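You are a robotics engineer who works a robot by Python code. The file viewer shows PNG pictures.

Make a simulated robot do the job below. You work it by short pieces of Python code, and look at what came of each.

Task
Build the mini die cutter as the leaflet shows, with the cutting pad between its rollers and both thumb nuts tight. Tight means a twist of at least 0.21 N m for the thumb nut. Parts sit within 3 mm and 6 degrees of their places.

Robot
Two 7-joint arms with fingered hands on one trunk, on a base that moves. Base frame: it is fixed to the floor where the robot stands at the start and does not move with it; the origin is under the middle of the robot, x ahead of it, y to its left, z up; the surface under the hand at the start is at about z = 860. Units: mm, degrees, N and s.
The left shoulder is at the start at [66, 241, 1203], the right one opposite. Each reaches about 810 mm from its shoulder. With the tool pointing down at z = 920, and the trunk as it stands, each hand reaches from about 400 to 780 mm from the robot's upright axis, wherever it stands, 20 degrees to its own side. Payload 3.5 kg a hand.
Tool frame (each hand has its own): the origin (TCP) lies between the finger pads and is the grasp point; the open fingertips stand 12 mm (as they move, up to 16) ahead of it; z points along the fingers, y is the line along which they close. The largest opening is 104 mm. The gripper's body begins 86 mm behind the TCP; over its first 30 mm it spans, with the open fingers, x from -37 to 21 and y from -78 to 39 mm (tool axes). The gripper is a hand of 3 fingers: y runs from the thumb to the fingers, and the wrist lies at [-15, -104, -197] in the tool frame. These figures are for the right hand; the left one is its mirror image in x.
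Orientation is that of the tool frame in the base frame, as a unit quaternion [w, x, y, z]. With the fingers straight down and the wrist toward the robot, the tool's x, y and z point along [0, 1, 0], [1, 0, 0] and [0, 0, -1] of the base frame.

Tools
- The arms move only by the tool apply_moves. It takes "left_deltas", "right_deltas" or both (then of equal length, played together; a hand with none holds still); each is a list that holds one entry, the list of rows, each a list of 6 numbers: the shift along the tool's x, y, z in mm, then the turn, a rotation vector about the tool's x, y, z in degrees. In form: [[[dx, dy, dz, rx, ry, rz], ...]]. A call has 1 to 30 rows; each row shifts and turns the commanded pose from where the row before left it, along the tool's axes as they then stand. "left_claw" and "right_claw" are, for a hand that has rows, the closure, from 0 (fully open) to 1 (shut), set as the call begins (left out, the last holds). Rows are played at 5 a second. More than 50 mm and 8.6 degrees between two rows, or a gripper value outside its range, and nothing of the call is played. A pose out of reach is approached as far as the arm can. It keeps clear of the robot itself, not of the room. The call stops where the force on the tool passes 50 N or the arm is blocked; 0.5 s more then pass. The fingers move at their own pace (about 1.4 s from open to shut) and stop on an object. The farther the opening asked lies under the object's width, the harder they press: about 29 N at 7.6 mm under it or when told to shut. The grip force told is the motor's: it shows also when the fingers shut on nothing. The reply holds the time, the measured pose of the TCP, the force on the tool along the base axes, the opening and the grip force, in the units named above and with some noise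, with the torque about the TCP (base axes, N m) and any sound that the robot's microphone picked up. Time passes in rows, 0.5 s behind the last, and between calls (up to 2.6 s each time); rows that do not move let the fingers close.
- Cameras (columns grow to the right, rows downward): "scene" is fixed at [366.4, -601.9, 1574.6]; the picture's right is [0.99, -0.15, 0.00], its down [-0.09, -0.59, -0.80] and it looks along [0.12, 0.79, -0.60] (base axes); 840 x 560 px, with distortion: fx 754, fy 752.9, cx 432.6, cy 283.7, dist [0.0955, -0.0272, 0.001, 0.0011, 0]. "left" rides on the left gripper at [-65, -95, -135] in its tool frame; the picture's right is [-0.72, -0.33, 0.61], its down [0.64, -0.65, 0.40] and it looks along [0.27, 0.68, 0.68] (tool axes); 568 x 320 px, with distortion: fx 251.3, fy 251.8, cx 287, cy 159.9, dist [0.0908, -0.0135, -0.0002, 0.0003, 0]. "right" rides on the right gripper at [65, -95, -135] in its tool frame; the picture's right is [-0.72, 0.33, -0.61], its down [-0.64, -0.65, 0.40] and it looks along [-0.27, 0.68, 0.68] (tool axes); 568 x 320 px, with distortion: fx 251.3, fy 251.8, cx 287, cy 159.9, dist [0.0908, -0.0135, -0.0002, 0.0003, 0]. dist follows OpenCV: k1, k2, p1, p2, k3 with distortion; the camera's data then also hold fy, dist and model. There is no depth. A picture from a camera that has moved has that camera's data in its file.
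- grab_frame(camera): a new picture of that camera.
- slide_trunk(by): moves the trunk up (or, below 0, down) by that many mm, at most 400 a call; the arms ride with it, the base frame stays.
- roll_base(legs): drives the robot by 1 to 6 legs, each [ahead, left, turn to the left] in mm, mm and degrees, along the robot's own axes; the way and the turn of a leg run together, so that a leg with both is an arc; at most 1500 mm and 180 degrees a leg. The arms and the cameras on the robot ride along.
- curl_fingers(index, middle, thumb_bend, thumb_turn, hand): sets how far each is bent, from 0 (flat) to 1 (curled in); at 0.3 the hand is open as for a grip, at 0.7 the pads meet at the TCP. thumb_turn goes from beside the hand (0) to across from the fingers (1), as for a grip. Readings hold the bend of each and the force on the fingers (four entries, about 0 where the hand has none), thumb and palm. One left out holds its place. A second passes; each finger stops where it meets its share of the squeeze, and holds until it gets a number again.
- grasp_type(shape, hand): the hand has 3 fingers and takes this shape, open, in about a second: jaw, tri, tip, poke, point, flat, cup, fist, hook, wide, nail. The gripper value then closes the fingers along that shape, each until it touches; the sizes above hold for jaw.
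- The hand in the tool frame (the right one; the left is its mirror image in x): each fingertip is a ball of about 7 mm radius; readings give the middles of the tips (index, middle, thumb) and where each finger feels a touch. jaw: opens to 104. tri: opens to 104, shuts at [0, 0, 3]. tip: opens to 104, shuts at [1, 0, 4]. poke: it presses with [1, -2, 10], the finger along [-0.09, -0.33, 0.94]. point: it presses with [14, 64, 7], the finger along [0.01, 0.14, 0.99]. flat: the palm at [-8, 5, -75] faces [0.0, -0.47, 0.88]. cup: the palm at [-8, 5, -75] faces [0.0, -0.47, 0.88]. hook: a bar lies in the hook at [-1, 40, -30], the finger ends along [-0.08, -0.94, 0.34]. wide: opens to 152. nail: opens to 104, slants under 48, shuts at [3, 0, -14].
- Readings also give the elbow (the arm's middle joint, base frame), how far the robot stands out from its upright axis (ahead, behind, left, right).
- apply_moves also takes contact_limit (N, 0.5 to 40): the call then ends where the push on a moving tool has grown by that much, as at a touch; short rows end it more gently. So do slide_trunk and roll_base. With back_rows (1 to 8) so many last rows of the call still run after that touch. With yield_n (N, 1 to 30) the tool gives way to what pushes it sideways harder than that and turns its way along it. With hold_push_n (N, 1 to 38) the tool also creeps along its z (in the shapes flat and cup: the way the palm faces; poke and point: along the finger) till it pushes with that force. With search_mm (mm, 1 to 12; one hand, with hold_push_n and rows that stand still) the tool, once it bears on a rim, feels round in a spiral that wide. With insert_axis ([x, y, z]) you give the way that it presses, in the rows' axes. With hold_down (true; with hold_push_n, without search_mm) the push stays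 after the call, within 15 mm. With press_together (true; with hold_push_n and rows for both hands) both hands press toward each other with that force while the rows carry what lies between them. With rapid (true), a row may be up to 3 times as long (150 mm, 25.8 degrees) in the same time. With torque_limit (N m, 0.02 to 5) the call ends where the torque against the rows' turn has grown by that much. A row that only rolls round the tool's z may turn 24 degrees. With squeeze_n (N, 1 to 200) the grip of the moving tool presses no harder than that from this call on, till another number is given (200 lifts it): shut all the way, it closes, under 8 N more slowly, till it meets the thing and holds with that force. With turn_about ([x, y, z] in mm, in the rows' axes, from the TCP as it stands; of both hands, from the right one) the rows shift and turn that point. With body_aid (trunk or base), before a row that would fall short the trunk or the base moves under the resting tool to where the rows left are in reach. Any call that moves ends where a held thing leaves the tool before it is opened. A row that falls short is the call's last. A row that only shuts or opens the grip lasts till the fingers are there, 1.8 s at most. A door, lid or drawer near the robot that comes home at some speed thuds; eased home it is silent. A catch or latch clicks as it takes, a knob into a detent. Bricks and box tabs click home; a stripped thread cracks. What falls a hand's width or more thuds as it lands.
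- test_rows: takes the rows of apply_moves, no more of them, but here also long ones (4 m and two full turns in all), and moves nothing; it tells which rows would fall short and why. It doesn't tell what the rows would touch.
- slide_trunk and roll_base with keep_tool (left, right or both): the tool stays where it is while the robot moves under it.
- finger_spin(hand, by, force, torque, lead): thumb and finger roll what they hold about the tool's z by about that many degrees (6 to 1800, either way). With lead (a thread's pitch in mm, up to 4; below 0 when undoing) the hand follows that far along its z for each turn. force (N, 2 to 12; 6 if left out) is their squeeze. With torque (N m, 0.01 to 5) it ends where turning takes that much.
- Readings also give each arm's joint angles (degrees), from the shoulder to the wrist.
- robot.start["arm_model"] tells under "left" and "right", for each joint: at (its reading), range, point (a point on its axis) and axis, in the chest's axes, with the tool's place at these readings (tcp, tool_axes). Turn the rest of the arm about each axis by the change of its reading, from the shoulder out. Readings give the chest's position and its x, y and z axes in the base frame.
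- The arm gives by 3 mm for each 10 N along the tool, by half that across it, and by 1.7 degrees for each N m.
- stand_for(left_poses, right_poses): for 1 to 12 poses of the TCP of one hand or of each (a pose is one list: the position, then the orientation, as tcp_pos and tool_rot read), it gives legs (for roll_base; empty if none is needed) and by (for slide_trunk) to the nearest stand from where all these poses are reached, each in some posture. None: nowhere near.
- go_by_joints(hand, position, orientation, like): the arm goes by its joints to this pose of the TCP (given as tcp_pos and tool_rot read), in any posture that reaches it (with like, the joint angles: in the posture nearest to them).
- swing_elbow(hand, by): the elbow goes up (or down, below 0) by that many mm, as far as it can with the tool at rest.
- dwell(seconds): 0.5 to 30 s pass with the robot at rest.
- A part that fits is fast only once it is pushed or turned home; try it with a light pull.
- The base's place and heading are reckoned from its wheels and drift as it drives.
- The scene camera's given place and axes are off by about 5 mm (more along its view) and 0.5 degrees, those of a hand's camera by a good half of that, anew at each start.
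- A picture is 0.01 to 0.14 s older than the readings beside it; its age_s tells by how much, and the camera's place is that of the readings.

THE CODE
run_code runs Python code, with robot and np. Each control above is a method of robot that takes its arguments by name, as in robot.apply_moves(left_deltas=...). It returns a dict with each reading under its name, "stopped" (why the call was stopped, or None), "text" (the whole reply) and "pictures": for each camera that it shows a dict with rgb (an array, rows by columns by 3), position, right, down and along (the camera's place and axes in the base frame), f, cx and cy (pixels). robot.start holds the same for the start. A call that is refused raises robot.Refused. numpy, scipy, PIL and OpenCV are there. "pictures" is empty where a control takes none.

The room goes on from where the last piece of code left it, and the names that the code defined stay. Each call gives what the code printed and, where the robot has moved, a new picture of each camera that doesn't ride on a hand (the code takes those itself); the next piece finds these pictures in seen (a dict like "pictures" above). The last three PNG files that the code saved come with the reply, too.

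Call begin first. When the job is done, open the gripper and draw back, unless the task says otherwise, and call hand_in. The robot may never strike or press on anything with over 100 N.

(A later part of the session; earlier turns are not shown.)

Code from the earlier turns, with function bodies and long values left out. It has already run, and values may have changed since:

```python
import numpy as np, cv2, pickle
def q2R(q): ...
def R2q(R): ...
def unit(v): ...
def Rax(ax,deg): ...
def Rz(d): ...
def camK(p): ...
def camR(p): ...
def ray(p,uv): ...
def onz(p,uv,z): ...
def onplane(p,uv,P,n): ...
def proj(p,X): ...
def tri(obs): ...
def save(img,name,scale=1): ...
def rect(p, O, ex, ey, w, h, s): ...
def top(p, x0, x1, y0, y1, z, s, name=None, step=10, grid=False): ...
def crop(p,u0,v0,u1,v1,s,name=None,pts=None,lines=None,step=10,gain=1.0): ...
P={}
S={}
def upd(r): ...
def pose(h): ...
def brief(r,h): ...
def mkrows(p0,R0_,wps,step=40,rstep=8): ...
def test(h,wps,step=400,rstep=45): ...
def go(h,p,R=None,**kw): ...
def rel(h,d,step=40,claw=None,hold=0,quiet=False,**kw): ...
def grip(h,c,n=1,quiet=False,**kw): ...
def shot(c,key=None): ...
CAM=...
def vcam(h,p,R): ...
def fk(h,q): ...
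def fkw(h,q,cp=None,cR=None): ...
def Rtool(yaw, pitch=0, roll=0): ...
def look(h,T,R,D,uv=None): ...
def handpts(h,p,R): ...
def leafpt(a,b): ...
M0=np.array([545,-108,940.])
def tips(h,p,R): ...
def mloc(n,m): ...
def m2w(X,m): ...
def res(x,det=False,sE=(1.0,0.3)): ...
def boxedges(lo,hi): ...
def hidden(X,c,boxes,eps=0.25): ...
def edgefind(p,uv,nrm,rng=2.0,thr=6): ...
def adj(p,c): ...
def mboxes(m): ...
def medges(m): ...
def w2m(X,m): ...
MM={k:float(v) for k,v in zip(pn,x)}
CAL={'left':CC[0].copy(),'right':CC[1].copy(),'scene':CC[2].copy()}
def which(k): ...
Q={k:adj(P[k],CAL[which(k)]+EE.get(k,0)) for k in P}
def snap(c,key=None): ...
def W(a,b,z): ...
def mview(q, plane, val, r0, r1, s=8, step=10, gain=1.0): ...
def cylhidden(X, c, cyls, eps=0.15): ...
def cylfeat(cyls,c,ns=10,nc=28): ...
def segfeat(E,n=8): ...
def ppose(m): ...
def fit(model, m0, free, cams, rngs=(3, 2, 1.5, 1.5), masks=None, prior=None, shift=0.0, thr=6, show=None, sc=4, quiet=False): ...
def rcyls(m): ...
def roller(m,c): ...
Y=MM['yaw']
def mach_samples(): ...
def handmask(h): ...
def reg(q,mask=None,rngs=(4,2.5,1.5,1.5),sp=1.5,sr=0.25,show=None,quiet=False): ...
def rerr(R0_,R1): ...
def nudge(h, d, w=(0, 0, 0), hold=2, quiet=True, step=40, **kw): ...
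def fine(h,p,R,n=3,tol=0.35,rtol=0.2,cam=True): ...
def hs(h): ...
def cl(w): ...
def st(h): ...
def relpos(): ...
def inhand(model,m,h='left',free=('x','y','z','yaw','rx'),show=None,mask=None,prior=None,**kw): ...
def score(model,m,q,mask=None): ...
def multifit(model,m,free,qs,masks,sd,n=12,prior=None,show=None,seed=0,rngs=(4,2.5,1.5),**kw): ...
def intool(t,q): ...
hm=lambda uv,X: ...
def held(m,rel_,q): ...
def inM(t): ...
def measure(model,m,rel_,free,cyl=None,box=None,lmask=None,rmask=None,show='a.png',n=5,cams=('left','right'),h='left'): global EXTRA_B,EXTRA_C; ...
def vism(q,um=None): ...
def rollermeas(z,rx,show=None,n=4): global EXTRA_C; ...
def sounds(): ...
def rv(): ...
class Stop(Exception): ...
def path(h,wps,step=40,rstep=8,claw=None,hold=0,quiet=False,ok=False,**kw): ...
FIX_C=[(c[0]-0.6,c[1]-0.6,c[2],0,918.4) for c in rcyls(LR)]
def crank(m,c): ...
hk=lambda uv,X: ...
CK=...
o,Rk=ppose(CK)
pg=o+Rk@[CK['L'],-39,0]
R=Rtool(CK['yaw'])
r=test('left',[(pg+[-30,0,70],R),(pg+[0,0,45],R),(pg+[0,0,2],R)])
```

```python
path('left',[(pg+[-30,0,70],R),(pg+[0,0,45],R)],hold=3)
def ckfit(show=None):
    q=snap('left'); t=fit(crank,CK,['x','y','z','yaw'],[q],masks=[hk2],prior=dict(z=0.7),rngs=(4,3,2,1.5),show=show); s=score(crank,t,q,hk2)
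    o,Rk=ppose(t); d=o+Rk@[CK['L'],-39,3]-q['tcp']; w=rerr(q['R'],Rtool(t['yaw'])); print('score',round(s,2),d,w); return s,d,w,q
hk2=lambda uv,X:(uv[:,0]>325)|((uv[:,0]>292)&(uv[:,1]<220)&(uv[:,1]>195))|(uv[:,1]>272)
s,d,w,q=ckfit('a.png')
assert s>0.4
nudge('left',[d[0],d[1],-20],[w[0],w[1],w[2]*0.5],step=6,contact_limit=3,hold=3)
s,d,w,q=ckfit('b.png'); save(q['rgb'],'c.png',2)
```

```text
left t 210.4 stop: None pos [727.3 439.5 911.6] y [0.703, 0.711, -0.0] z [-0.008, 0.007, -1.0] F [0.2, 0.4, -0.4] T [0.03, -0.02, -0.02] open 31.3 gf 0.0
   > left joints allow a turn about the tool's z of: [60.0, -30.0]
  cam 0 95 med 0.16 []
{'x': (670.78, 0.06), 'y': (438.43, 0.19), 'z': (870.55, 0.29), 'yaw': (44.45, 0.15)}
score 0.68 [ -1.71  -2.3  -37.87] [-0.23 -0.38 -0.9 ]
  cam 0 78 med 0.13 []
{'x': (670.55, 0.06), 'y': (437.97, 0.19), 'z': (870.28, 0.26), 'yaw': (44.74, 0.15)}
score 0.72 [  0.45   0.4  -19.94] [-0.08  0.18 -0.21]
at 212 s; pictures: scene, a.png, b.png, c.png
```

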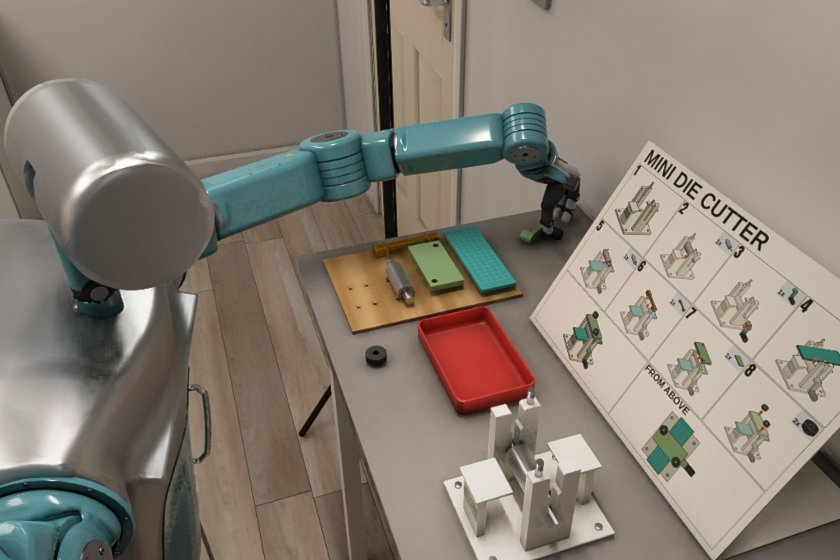

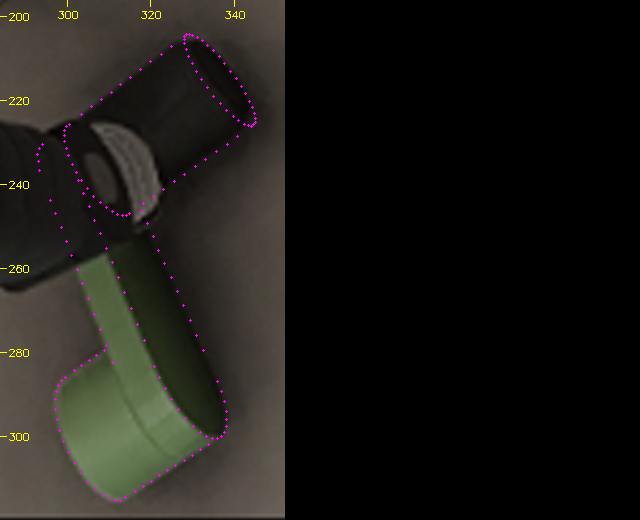

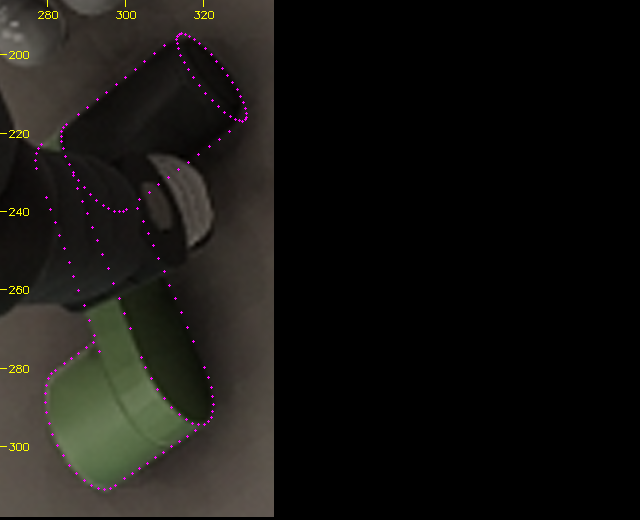

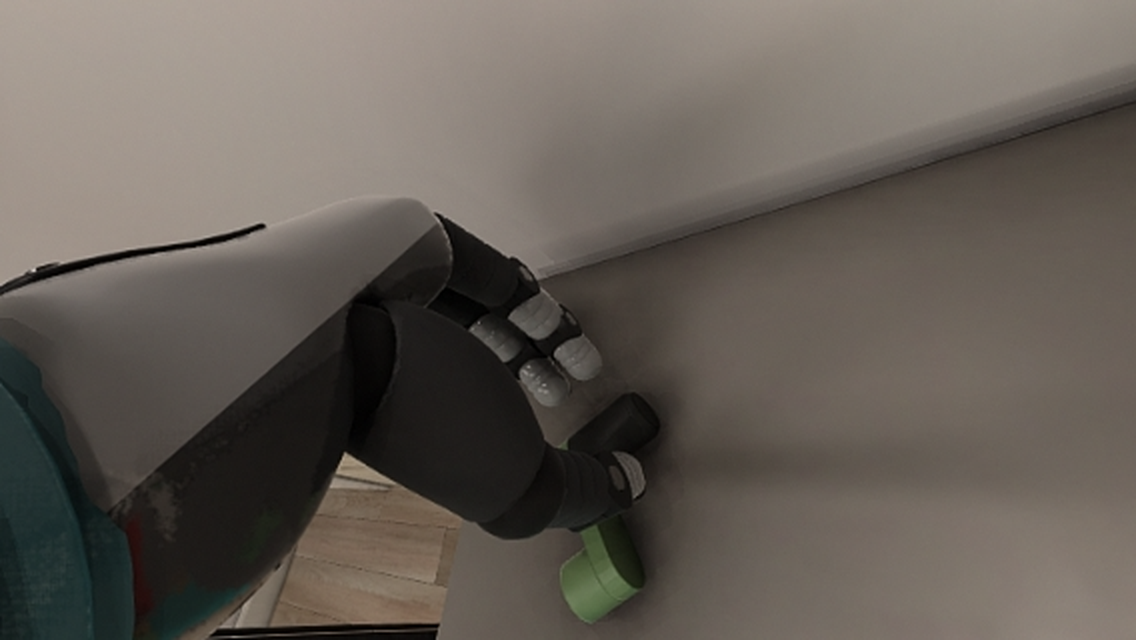

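```python
r=nudge('left',[0.4,0.4,-22.5],step=1,contact_limit=2.5,quiet=False,hold=0); upd(robot.dwell(seconds=0.6)); hs('left'); print(S['left_tcp_pos'],S.get('left_touch'))
hk2=lambda uv,X:(uv[:,0]>325)|((uv[:,0]>280)&(uv[:,1]<220)&(uv[:,1]>190))|(uv[:,1]>272)
s,d,w,q=ckfit('a.png'); assert s>0.4 and np.linalg.norm(d)<4
grip('left',1.0,n=1,squeeze_n=15); upd(robot.dwell(seconds=1.5)); hs('left'); print(S.get('left_touch'))
nudge('left',[0,0,10],step=2,hold=4,quiet=False); hs('left'); print(S.get('left_touch'))
q=snap('left'); m=dict(CK); m['z']+=10
t=multifit(crank,m,['x','y','z','yaw','rx','ry'],[q],[hk2],dict(x=1,y=1,z=1.5,yaw=3,rx=2,ry=3),n=10,prior=dict(x=2,y=2,z=2,yaw=5,rx=3,ry=5),show='b.png'); HK=intool(t,q); save(q['rgb'],'c.png',2)
```

```text
left t 217.4 stop: stopped in row 23 (left hand): the force on the tool changed by as much as was asked; the commanded pose now lies on the row's line, as far along as the tool got pos [725.7 437.9 872.9] y [0.709, 0.705, 0.0] z [0.0, 0.0, -1.0] F [-0.2, -0.8, 0.7] T [-0.04, 0.02, -0.03] open 31.3 gf 0.1
   > left joints allow a turn about the tool's z of: [70.0, -30.0]
   > stopped in row 23 (left hand): the force on the tool changed by as much as was asked; the commanded pose now lies on the row's line, as far along as the tool got
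  tips [[-6.2, 22.2, 4.1], [11.0, 23.9, 4.3], [-0.7, -24.2, 3.3]] ff [0.1, 0.0, 0.0, 0.0, 0.4, 0.1] open 31.3 gf 0.0 F [-0.1, -0.1, 0.3] T [0.0, 0.03, 0.0] q [100.5, 40.7, -72.8, 56.8, 46.9, -79.6, 60.0]
[725.7, 437.9, 872.9] [None, None, [-3.6, -27.0, 12.3]]
  cam 0 66 med 0.14 []
{'x': (670.76, 0.08), 'y': (438.25, 0.24), 'z': (870.19, 0.31), 'yaw': (45.21, 0.17)}
score 0.69 [0.61 0.54 1.69] [-0.13  0.12  0.31]
left t 219.5 stop: None pos [725.8 437.9 872.7] y [0.709, 0.705, 0.003] z [0.003, 0.001, -1.0] F [-0.4, 0.4, 0.1] T [0.01, -0.01, 0.01] open 15.3 gf 14.6
   > left joints allow a turn about the tool's z of: [70.0, -30.0]
  tips [[-6.9, 14.7, 4.2], [10.6, 13.4, 4.6], [0.1, -15.0, 3.7]] ff [8.8, 5.3, 0.1, 0.0, 14.1, 0.0] open 14.9 gf 15.3 F [-0.5, -0.6, 0.8] T [0.03, -0.01, 0.0] q [100.5, 40.7, -72.8, 56.8, 46.9, -79.5, 60.0]
[[-7.4, 9.7, 2.8], [11.1, 10.2, 3.0], [0.4, -10.2, 2.1]]
left t 222.9 stop: None pos [725.  438.  881.7] y [0.709, 0.705, 0.003] z [0.003, 0.001, -1.0] F [-0.1, 0.0, -0.2] T [0.0, 0.0, -0.01] open 14.9 gf 15.1
   > left joints allow a turn about the tool's z of: [70.0, -30.0]
  tips [[-6.9, 14.7, 4.2], [10.6, 13.4, 4.6], [0.1, -15.0, 3.7]] ff [8.8, 5.3, 0.0, 0.1, 14.2, 0.0] open 14.9 gf 15.1 F [-0.1, 0.0, -0.2] T [0.0, 0.0, -0.01] q [101.4, 40.7, -72.4, 56.7, 47.0, -80.5, 59.3]
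[[-7.5, 8.8, 2.9], [11.2, 9.3, 3.1], [0.0, -9.6, 1.4]]
score 0.6
  cam 0 64 med 0.17 []
{'x': (667.94, 0.15), 'y': (439.86, 0.4), 'z': (879.27, 0.45), 'yaw': (46.11, 0.3), 'rx': (-1.04, 0.54), 'ry': (1.18, 0.78)}
in tool [ 41.2  -39.23   3.32] rot [-1.04  1.3   1.17]
at 223 s; pictures: scene, a.png, b.png, c.png
```

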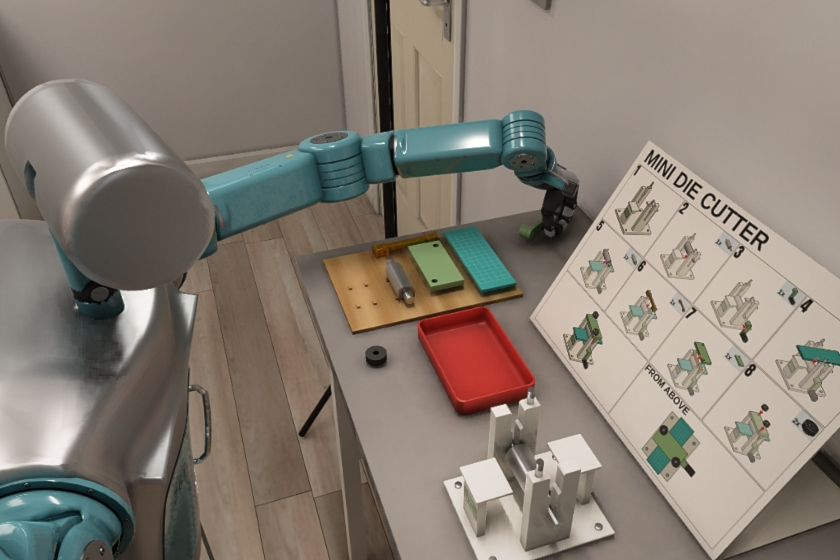

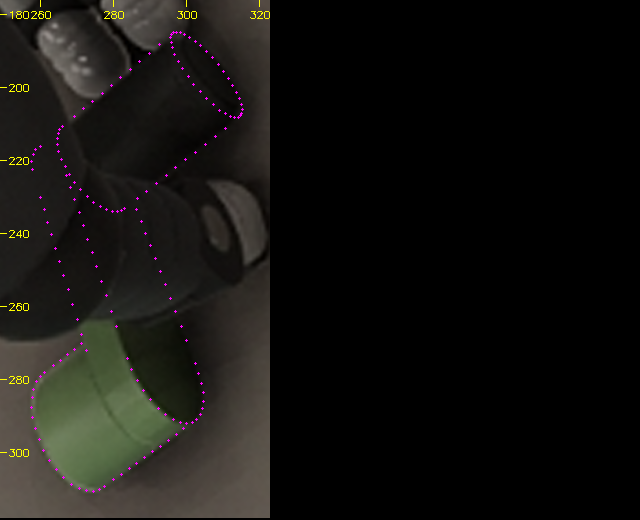

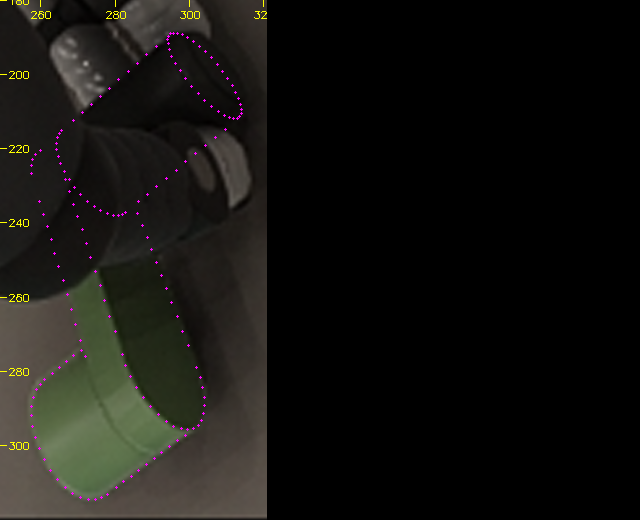

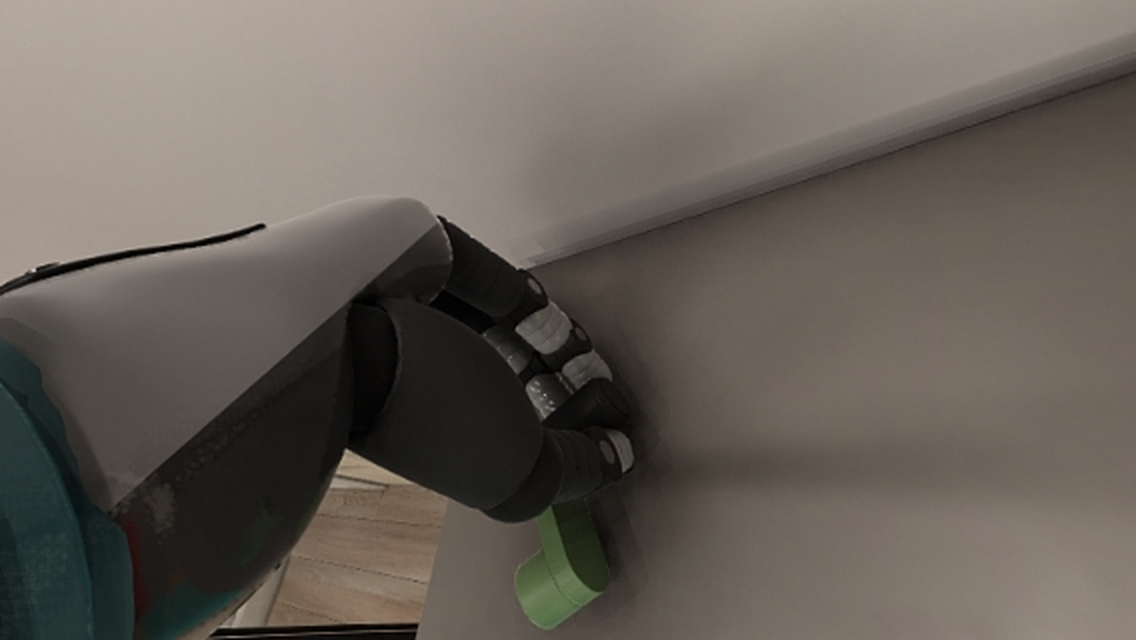

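```python
p,R=pose('left')
path('left',[(p+[0,0,50],R),((620,380,960),Rtool(25)),((580,300,960),Rtool(Y))],step=25); hs('left')
r=upd(robot.slide_trunk(by=150)); brief(r,'left'); brief(r,'right'); print(S['chest position'],S['trunk travel left (down, up)'])
try:
    r=upd(robot.go_by_joints(hand='right',position=[420,-430,1080],orientation=R2q(Rtool(0,10)),like=[-5,65,25,125,55,-70,40])); brief(r,'right')
except robot.Refused as e: print('refused',e)
print(S['right_joint angles'],S['right_elbow']); hs('left')
for dx,dy in [(40,-160),(60,-200),(20,-200)]:
    sh=np.array([dx,dy,0]); print(dx,dy); test('left',[(W(0,0,1080)-sh,Rtool(Y)),(W(39,-125,1040)-sh,Rtool(Y)),(W(39,-125,921)-sh,Rtool(Y)),(W(39,-92,921)-sh,Rtool(Y))])
```

```text
left t 225.7 stop: None pos [580.9 300.5 960.3] y [0.98, 0.197, 0.001] z [0.002, -0.001, -1.0] F [-0.4, -0.5, -0.2] T [-0.02, -0.01, 0.01] open 14.9 gf 14.6
   > left joints allow a turn about the tool's z of: [130.0, -130.0]
  tips [[-6.9, 14.7, 4.2], [10.6, 13.4, 4.6], [-0.8, -15.0, 2.5]] ff [8.7, 5.0, 0.1, 0.0, 13.8, 0.0] open 14.9 gf 14.6 F [-0.4, -0.5, -0.2] T [-0.02, -0.01, 0.01] q [103.4, 58.7, -65.2, 111.3, 64.0, -93.0, 57.7]
left t 228.1 stop: None pos [ 580.8  299.3 1109.1] y [0.98, 0.198, -0.001] z [-0.002, 0.001, -1.0] F [0.7, 1.0, -0.5] T [0.01, -0.01, 0.03] open 15.4 gf 14.5
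right t 228.1 stop: None pos [ 444.6 -403.4 1075.7] y [0.981, 0.003, 0.194] z [0.194, 0.017, -0.981] F [-0.6, 0.5, 0.4] T [-0.03, 0.02, 0.02] open 9.4 gf 0.1
[46.7, 0.2, 1205.3] [-298.0, 456.0]
right t 231.0 stop: None pos [ 419.5 -429.2 1079.8] y [0.984, -0.004, 0.176] z [0.176, -0.002, -0.984] F [0.6, 0.3, -0.5] T [0.04, 0.02, 0.04] open 9.4 gf 0.0
[-7.9, 68.1, 42.3, 128.9, 68.1, -80.0, 23.3] [60.9, -524.7, 1104.8]
  tips [[-6.6, 13.4, 3.6], [10.9, 14.2, 3.8], [1.3, -16.4, 3.0]] ff [9.4, 5.7, 0.0, 0.0, 14.8, 0.1] open 15.8 gf 15.2 F [0.0, 0.3, -0.2] T [0.0, 0.01, -0.01] q [79.3, 44.1, -42.7, 97.7, 48.9, -100.8, 43.8]
40 -160
every row is in reach
left fingertips at the last pose, as now bent (base frame): [[575.0, -21.0, 920.0], [573.0, -3.0, 919.0], [545.0, -18.0, 920.0]]
60 -200
every row is in reach
left fingertips at the last pose, as now bent (base frame): [[555.0, 19.0, 920.0], [553.0, 37.0, 919.0], [525.0, 22.0, 920.0]]
20 -200
every row is in reach
left fingertips at the last pose, as now bent (base frame): [[595.0, 19.0, 920.0], [593.0, 37.0, 919.0], [565.0, 22.0, 920.0]]
at 231 s; pictures: scene
```

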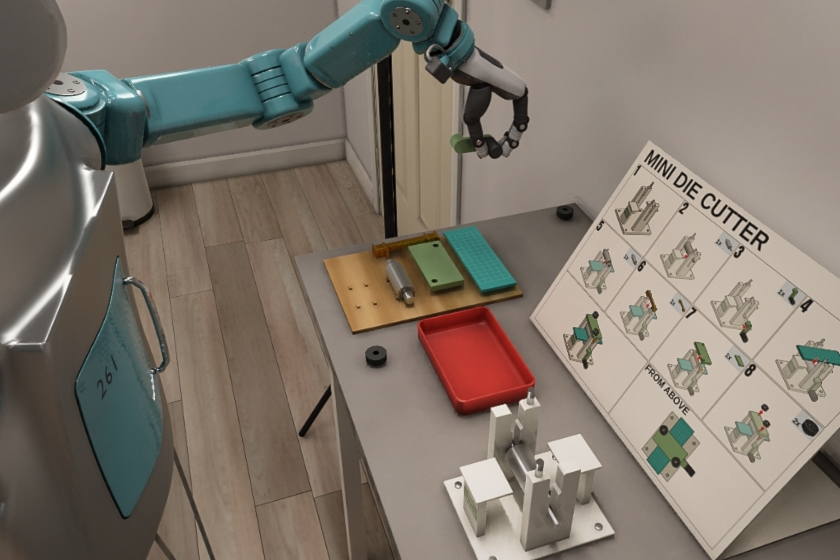

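```python
wp=[((340,-520,1060),Rtool(-50,0)),((260,-600,1060),Rtool(-90,-10))]
r=test('right',wp)
if 'every row' in r['text']:
    ims=[]
    for p,R in wp:
        go('right',p,R,hold=1,quiet=True); q=snap('right'); ims.append(q['rgb']); tq=top(q,-500,700,-1200,0,0,0.6,None,100)
    save(np.vstack(ims),'a.png',1.8); save(tq,'b.png')
```

```text
every row is in reach
right fingertips at the last pose, as now bent (base frame): [[267.0, -613.0, 1054.0], [250.0, -613.0, 1054.0], [261.0, -588.0, 1060.0]]
at 235 s; pictures: scene, a.png, b.png
```

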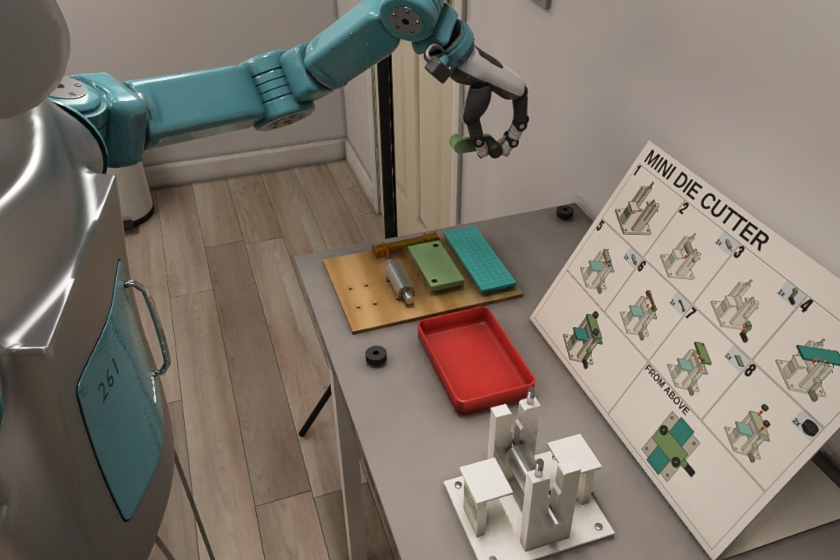

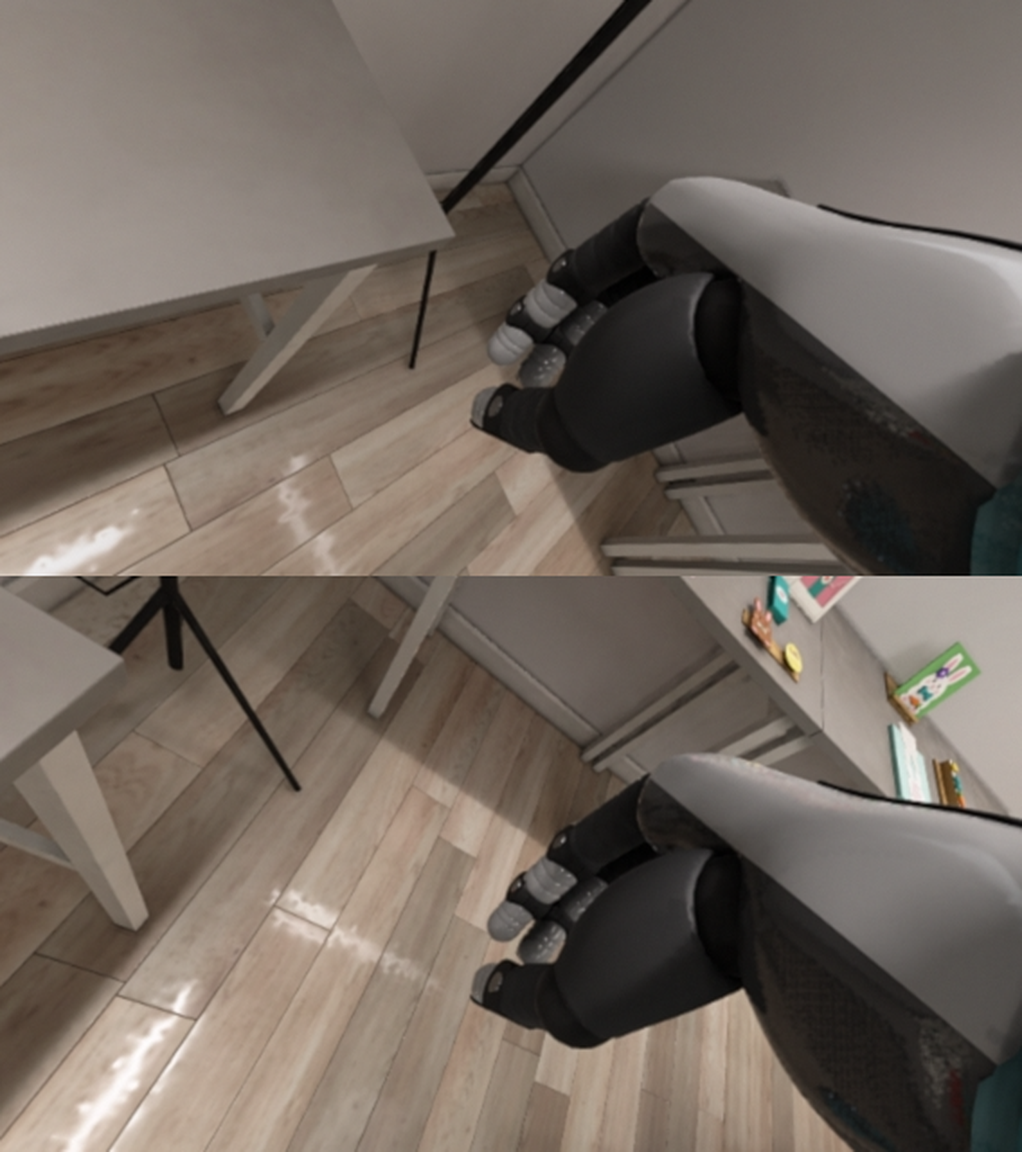

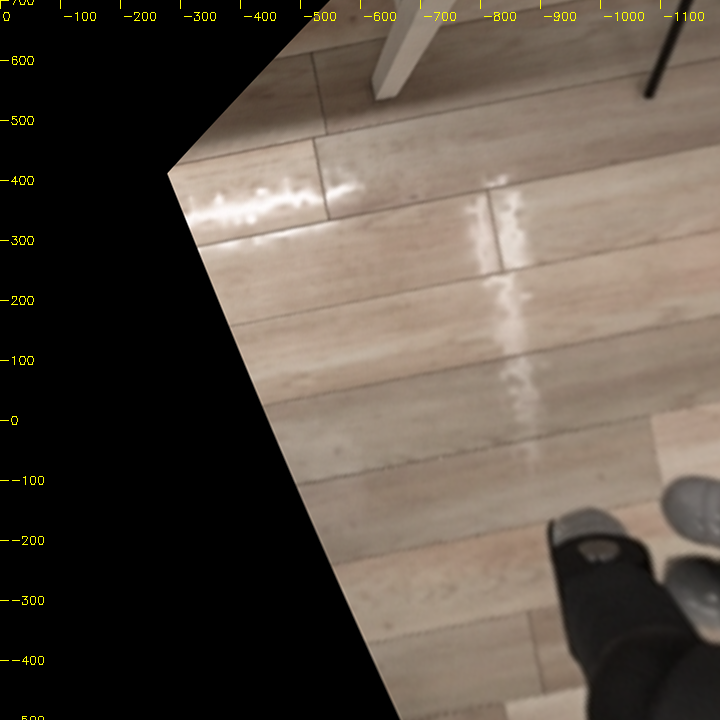

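```python
go('right',(400,-430,1080),Rtool(0,15),quiet=True)
r=upd(robot.roll_base(legs=[[30,-160,0]])); brief(r,'left'); print(S['robot x, y, heading']); hs('left')
G=[np.eye(3),np.zeros(3)]
def pose(h): return G[0]@np.array(S[h+'_tcp_pos'],float)+G[1], G[0]@q2R(S[h+'_tool_rot'])
def snap(c,key=None):
    p=robot.grab_frame(camera=c)['pictures'][c]
    if c!='scene':
        p['position']=G[0]@p['position']+G[1]
        for k in('right','down','along'): p[k]=G[0]@p[k]
        cc,M=CAM[c]; p['R']=camR(p).T@M; p['tcp']=p['position']-p['R']@cc
    q=adj(p,CAL[c])
    if key: P[key]=p; Q[key]=q
    return q
Ro=Rtool(30,15); po=look('right',M0,Ro,330,(150,150)); print(po)
go('right',po,Ro,hold=3)
go('left',W(-10,85,1060),Rtool(Y-5),hold=3)
EXTRA_C=list(FIX_C);EXTRA_B=[]
ql=snap('left');qr=snap('right')
ql2=reg(ql,handmask('left'),rngs=(8,6,4,2.5,1.5,1.5),sp=6,sr=1,show='a.png'); qr2=reg(qr,handmask('right'),rngs=(8,6,4,2.5,1.5,1.5),sp=6,sr=1,show='b.png')
for a,b in[(ql,ql2),(qr,qr2)]: print(b['position']-a['position'],rerr(camR(a).T,camR(b).T))
```

```text
left t 239.6 stop: None pos [ 610.   138.9 1109.9] y [0.98, 0.197, 0.002] z [0.001, 0.002, -1.0] F [0.3, 0.5, 0.1] T [-0.01, -0.03, -0.02] open 15.3 gf 14.7
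[29.3, -161.3, 0.0]
  tips [[-6.6, 12.7, 4.0], [11.0, 13.3, 3.6], [0.8, -15.6, 3.4]] ff [8.6, 4.4, 0.0, 0.1, 13.0, 0.1] open 15.3 gf 14.7 F [0.3, 0.5, 0.1] T [-0.01, -0.03, -0.02] q [79.3, 44.1, -42.7, 97.7, 48.9, -100.9, 43.8]
[ 512.37 -248.46 1072.01]
right t 242.1 stop: None pos [ 512.1 -248.2 1073.8] y [0.837, 0.483, 0.257] z [0.223, 0.128, -0.966] F [-1.1, 0.5, 0.9] T [0.04, -0.02, 0.0] open 9.4 gf 0.1
   > right joints allow a turn about the tool's z of: [40.0, -20.0]
left t 243.7 stop: None pos [ 519.1   -8.6 1060.8] y [0.994, 0.11, 0.003] z [0.003, 0.0, -1.0] F [-0.3, 1.0, -0.4] T [-0.01, -0.02, 0.0] open 15.3 gf 14.8
   > left joints allow a turn about the tool's z of: [220.0, -130.0]
reg n 390 med 0.18 [ 0.79 -1.07 -0.32  0.1   0.02 -0.01] shift at machine (a,b,z) [-0.1  -1.01  0.02]
reg n 368 med 0.14 [ 1.46  1.53 -1.07 -0.02  0.12 -0.1 ] shift at machine (a,b,z) [-1.19 -1.52  0.66]
[ 0.37 -1.3   0.17] [0.04 0.07 0.06]
[-0.39 -2.24  0.66] [0.11 0.1  0.04]
at 244 s; pictures: scene, a.png, b.png
```

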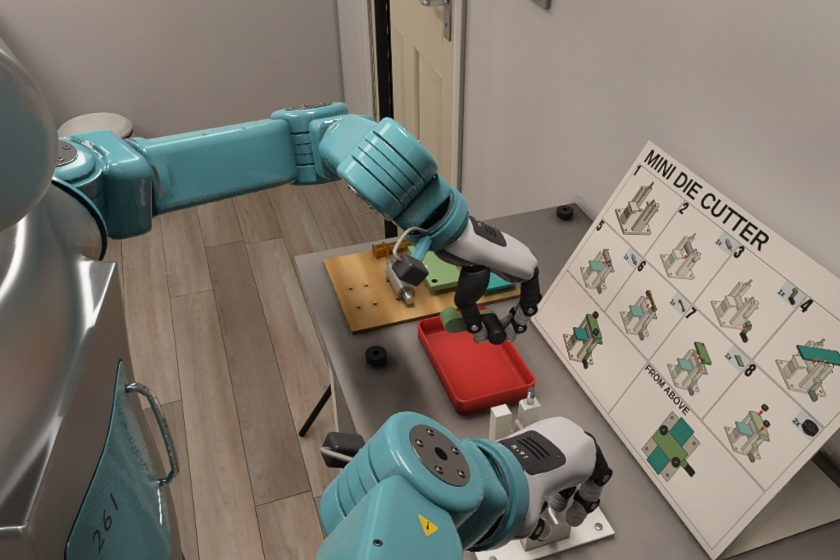

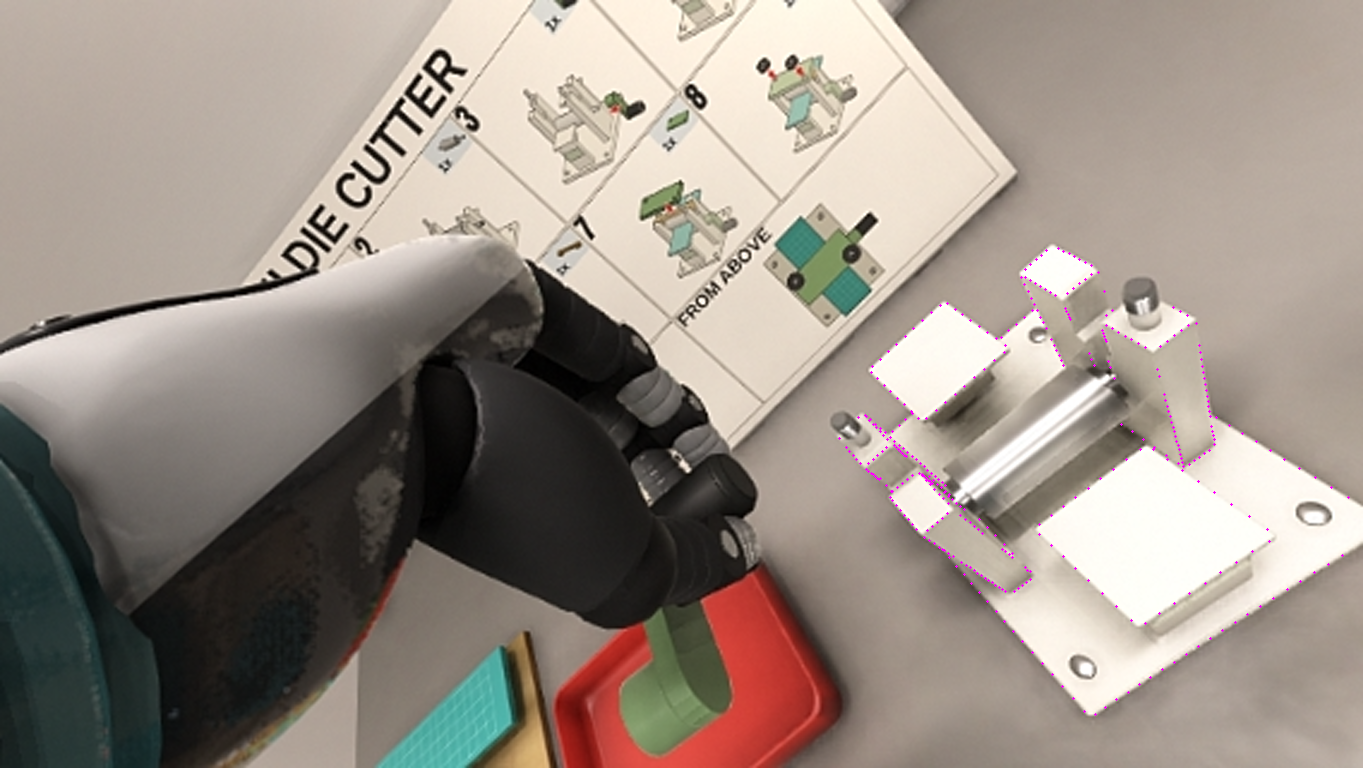

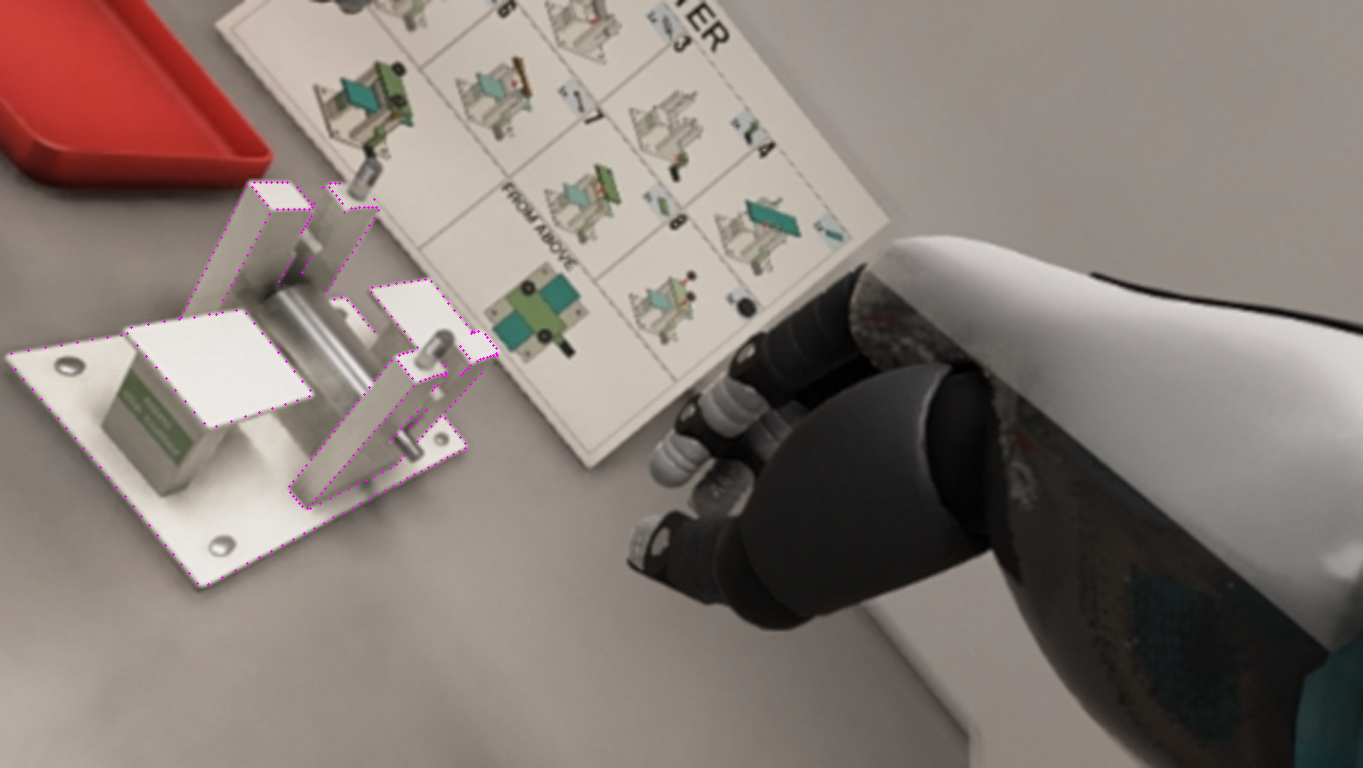

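```python
G[1]=np.array([-0.3,-1.3,0])
best=None
for yaw,pit,D in [(25,48,280),(35,48,280),(45,48,280)]:
    Ro=Rtool(yaw,pit); po=look('right',W(0,-60,920),Ro,D,(165,140)); c=vcam('right',po,Ro); hp=handpts('right',po,Ro)
    print(yaw,pit,'tcp',w2m(po,MM),'cam',w2m(c['position'],MM),'wrist',hp[-1]); r=test('right',[((490,-330,1020),Rtool(30,35)),(po,Ro)])
    if best is None and 'every row' in r['text']: best=(po,Ro)
```

```text
25 48 tcp [ -83.63 -179.6   950.09] cam [-258.33 -155.82  969.82] wrist [ 308.4  -388.98 1004.62]
right hand would fall short: row 2 (row 2: joint 1, 2 at its end (1 is at the shoulder); short by 13.0 mm and 2.0 degrees; another posture of the arm reaches the last pose; with body_aid the robot looks for a place from which the rows are in reach)
right fingertips at the last pose, as now bent (base frame): [[506.0, -273.0, 955.0], [513.0, -288.0, 955.0], [492.0, -285.0, 938.0]]
35 48 tcp [ -61.6  -192.3   950.09] cam [-237.77 -199.22  969.82] wrist [ 353.56 -428.5  1004.62]
every row is in reach
right fingertips at the last pose, as now bent (base frame): [[528.0, -280.0, 955.0], [538.0, -294.0, 955.0], [517.0, -294.0, 938.0]]
45 48 tcp [ -37.69 -200.99  950.09] cam [-209.98 -238.4   969.82] wrist [ 404.9  -459.57 1004.62]
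every row is in reach
right fingertips at the last pose, as now bent (base frame): [[551.0, -283.0, 955.0], [563.0, -295.0, 955.0], [543.0, -299.0, 938.0]]
at 244 s; pictures: scene
```

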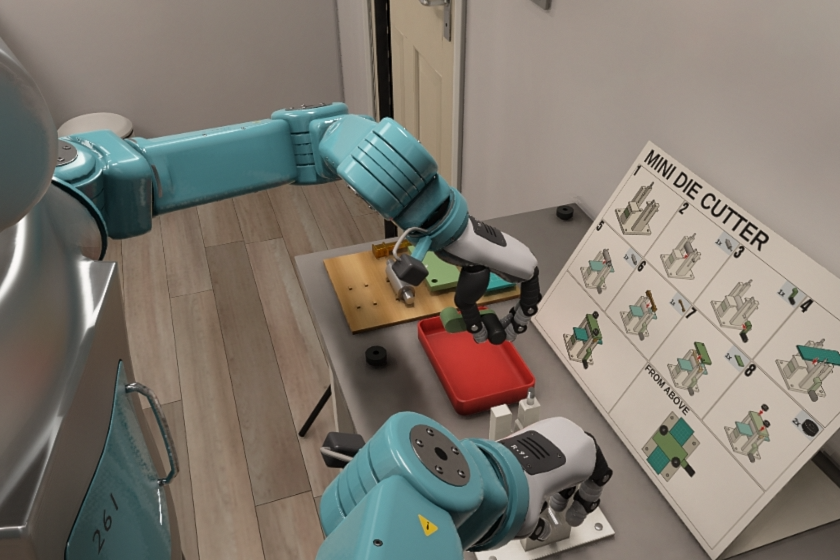

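```python
Ro=Rtool(38,54); po=look('right',W(0,-60,915),Ro,315,(165,140)); c=vcam('right',po,Ro); hp=handpts('right',po,Ro)
print('tcp',w2m(po,MM),'cam',w2m(c['position'],MM),'wrist',hp[-1])
wp=[((490,-340,1020),Rtool(35,38)),(po,Ro)]
r=test('right',wp); assert 'every row' in r['text']
path('right',wp,hold=1); print(S['right_joint angles'],S['right_elbow'])
R=Rtool(Y); pi=W(0,-78,918.4)-R@HK[0]; print(w2m(pi,MM))
wp=[(W(39,-60,1050),R),(pi+[0,0,120],R),(pi+[0,0,40],R)]
r=test('left',wp+[(pi,R)]); assert 'every row' in r['text']
path('left',wp,step=25,hold=2); hs('left')
save(snap('right')['rgb'],'a.png',2); save(snap('left')['rgb'],'b.png',2)
```

```text
tcp [ -86.04 -215.64  936.05] cam [-262.65 -232.3   938.55] wrist [ 337.87 -467.51  967.71]
right hand would fall short: row 2 (row 2: joint 1, 2 at its end (1 is at the shoulder); short by 10.0 mm and 2.0 degrees; another posture of the arm reaches the last pose; with body_aid the robot looks for a place from which the rows are in reach)
right fingertips at the last pose, as now bent (base frame): [[507.0, -307.0, 943.0], [518.0, -321.0, 943.0], [499.0, -322.0, 923.0]]
Traceback (most recent call last):
  File "code70", line 5, in <module>
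    r=test('right',wp); assert 'every row' in r['text']
                               ^^^^^^^^^^^^^^^^^^^^^^^^
AssertionError
at 244 s; pictures: scene
```

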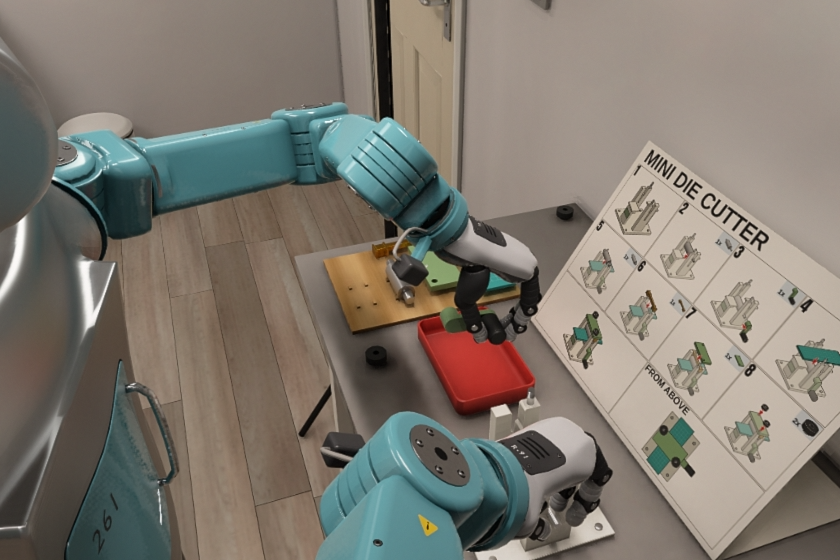

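```python
print(S['right_joint angles'])
for yaw,pit,D in [(45,52,320),(52,52,320),(60,52,320)]:
    Ro=Rtool(yaw,pit); po=look('right',W(0,-60,915),Ro,D,(165,140)); c=vcam('right',po,Ro); hp=handpts('right',po,Ro)
    print('tcp',w2m(po,MM),'cam',w2m(c['position'],MM),'wrist',hp[-1])
    wp=[((510,-360,1020),Rtool(40,38)),(po,Ro)]
    r=test('right',wp)
    if 'every row' in r['text']: break
assert 'every row' in r['text']
path('right',wp,hold=1); print(S['right_joint angles'],S['right_elbow'])
R=Rtool(Y); pi=W(0,-78,918.4)-R@HK[0]; print(w2m(pi,MM))
wp=[(W(39,-60,1050),R),(pi+[0,0,120],R),(pi+[0,0,40],R)]
r=test('left',wp+[(pi,R)]); assert 'every row' in r['text']
path('left',wp,step=25,hold=2); hs('left')
save(snap('right')['rgb'],'a.png',2); save(snap('left')['rgb'],'b.png',2)
```

```text
[-51.7, 135.5, 63.2, 129.5, 51.6, -46.9, 76.1]
tcp [ -69.54 -227.72  941.72] cam [-242.64 -265.67  949.97] wrist [ 376.48 -494.26  981.05]
every row is in reach
right fingertips at the last pose, as now bent (base frame): [[524.0, -315.0, 948.0], [536.0, -327.0, 948.0], [517.0, -331.0, 929.0]]
right t 246.4 stop: None pos [ 522.1 -327.1  940.2] y [0.434, 0.434, 0.79] z [0.56, 0.557, -0.613] F [0.7, -0.2, 0.0] T [0.0, -0.04, -0.01] open 9.4 gf 0.0
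   > right joints allow a turn about the tool's z of: [10.0, -110.0]
[-66.5, 142.4, 10.4, 112.6, -75.3, -71.7, 166.6] [336.7, -581.5, 1243.2]
[  39.23 -119.2   921.72]
every row is in reach
left fingertips at the last pose, as now bent (base frame): [[619.0, -205.0, 918.0], [617.0, -188.0, 919.0], [590.0, -204.0, 919.0]]
left t 249.8 stop: None pos [ 604.2 -200.9  961.8] y [0.982, 0.19, -0.002] z [-0.001, -0.004, -1.0] F [-0.3, -0.3, 0.0] T [0.02, -0.01, 0.0] open 15.2 gf 15.1
   > left joints allow a turn about the tool's z of: [110.0, -40.0]
  tips [[-6.6, 12.7, 4.0], [11.0, 13.3, 3.6], [0.8, -15.6, 3.4]] ff [8.6, 4.2, 0.0, 0.0, 12.7, 0.0] open 15.2 gf 15.1 F [-0.3, -0.3, 0.0] T [0.02, -0.01, 0.0] q [83.5, 0.0, -79.1, 74.5, 37.2, -91.1, 80.9]
at 250 s; pictures: scene, a.png, b.png
```

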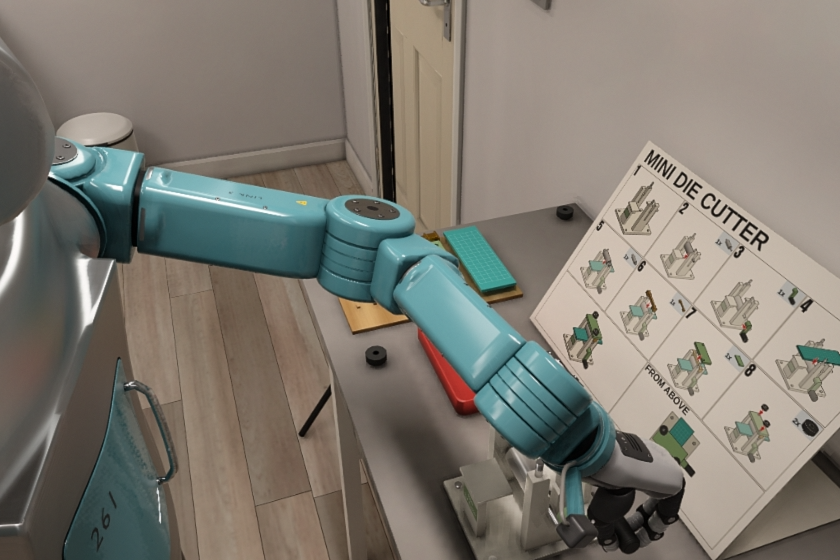

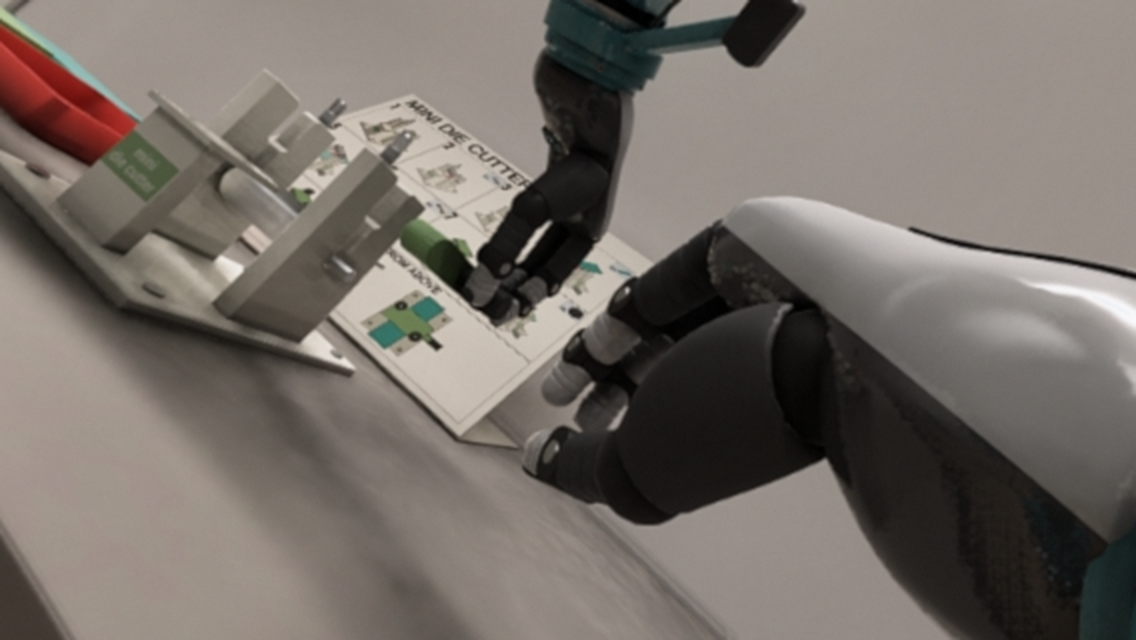

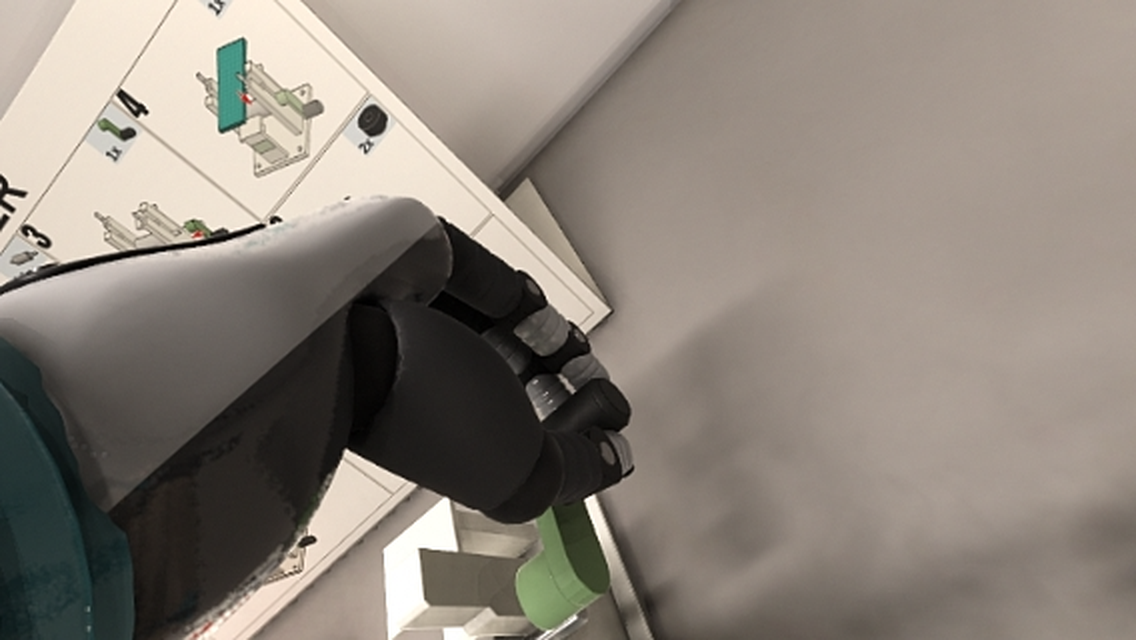

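```python
nudge('left',[0,0,-40],step=6,contact_limit=3,hold=3)
def meas2(model,m,free,masks,cams=('left','right'),show='a.png',n=4,prior=None,sd=None,regmask=None,rngs=(4,2.5,1.5)):
    qs=[];ms=[]
    for c in cams:
        q=snap(c); rm=(regmask or {}).get(c,handmask(c) if c!='scene' else None)
        q=reg(q,rm); qs.append(q); ms.append(vism(q,masks.get(c)))
    t=multifit(model,m,free,qs,ms,sd or dict(x=.8,y=.8,z=.8,yaw=1,rx=1,ry=1),n=n,prior=prior or dict(x=2,y=2,z=2,yaw=3,rx=3,ry=3),show=show,rngs=rngs); inM(t); return t,qs
m=held(CK,HK,snap('left')); o=inM(m)
EXTRA_C=list(FIX_C)+[(o[1]-21,o[1],11,o[0],o[2])]; EXTRA_B=[(np.array([0,o[1]-60,905]),np.array([90,o[1]-14,1000]))]
hk2=lambda uv,X:(uv[:,0]>325)|((uv[:,0]>285)&(uv[:,1]<214)&(uv[:,1]>186))|(uv[:,1]>262)
t,qs=meas2(crank,m,['x','y','z','yaw','rx','ry'],{'left':hk2,'right':lambda uv,X:w2m(X,MM)[:,1]>o[1]-24},regmask={'left':lambda uv,X:uv[:,1]>262})
shaft=[np.array([W(4*np.cos(a),b,918.4+4*np.sin(a)) for a in np.linspace(0,6.3,20)]) for b in(-52.2,-66.5)]
c=proj(qs[1],W(0,-70,918))[0]; crop(qs[1],c[0]-45,c[1]-35,c[0]+45,c[1]+35,12,'b.png',lines=shaft,gain=1.3)
crop(qs[0],190,240,330,320,8,'c.png',lines=shaft)
```

```text
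in frame: a -0.80 b -78.75 z 919.00 yaw 1.03 rx -1.20 ry 1.57
reg n 35 med 0.17 [ 0.07  0.01 -0.24 -0.01 -0.59  0.04] shift at machine (a,b,z) [-0.09 -1.01 -1.58]
reg n 303 med 0.24 [ 1.44 -0.34 -0.91  0.14  0.09  0.02] shift at machine (a,b,z) [-0.57 -1.24  0.1 ]
score 0.69
  cam 0 80 med 0.2 []
  cam 1 106 med 0.29 []
{'x': (558.55, 0.07), 'y': (-171.83, 0.08), 'z': (919.35, 0.11), 'yaw': (11.97, 0.19), 'rx': (-1.5, 0.29), 'ry': (1.98, 0.29)}
in frame: a -2.38 b -81.14 z 919.35 yaw 0.85 rx -1.50 ry 1.98
at 253 s; pictures: scene, a.png, b.png, c.png
```

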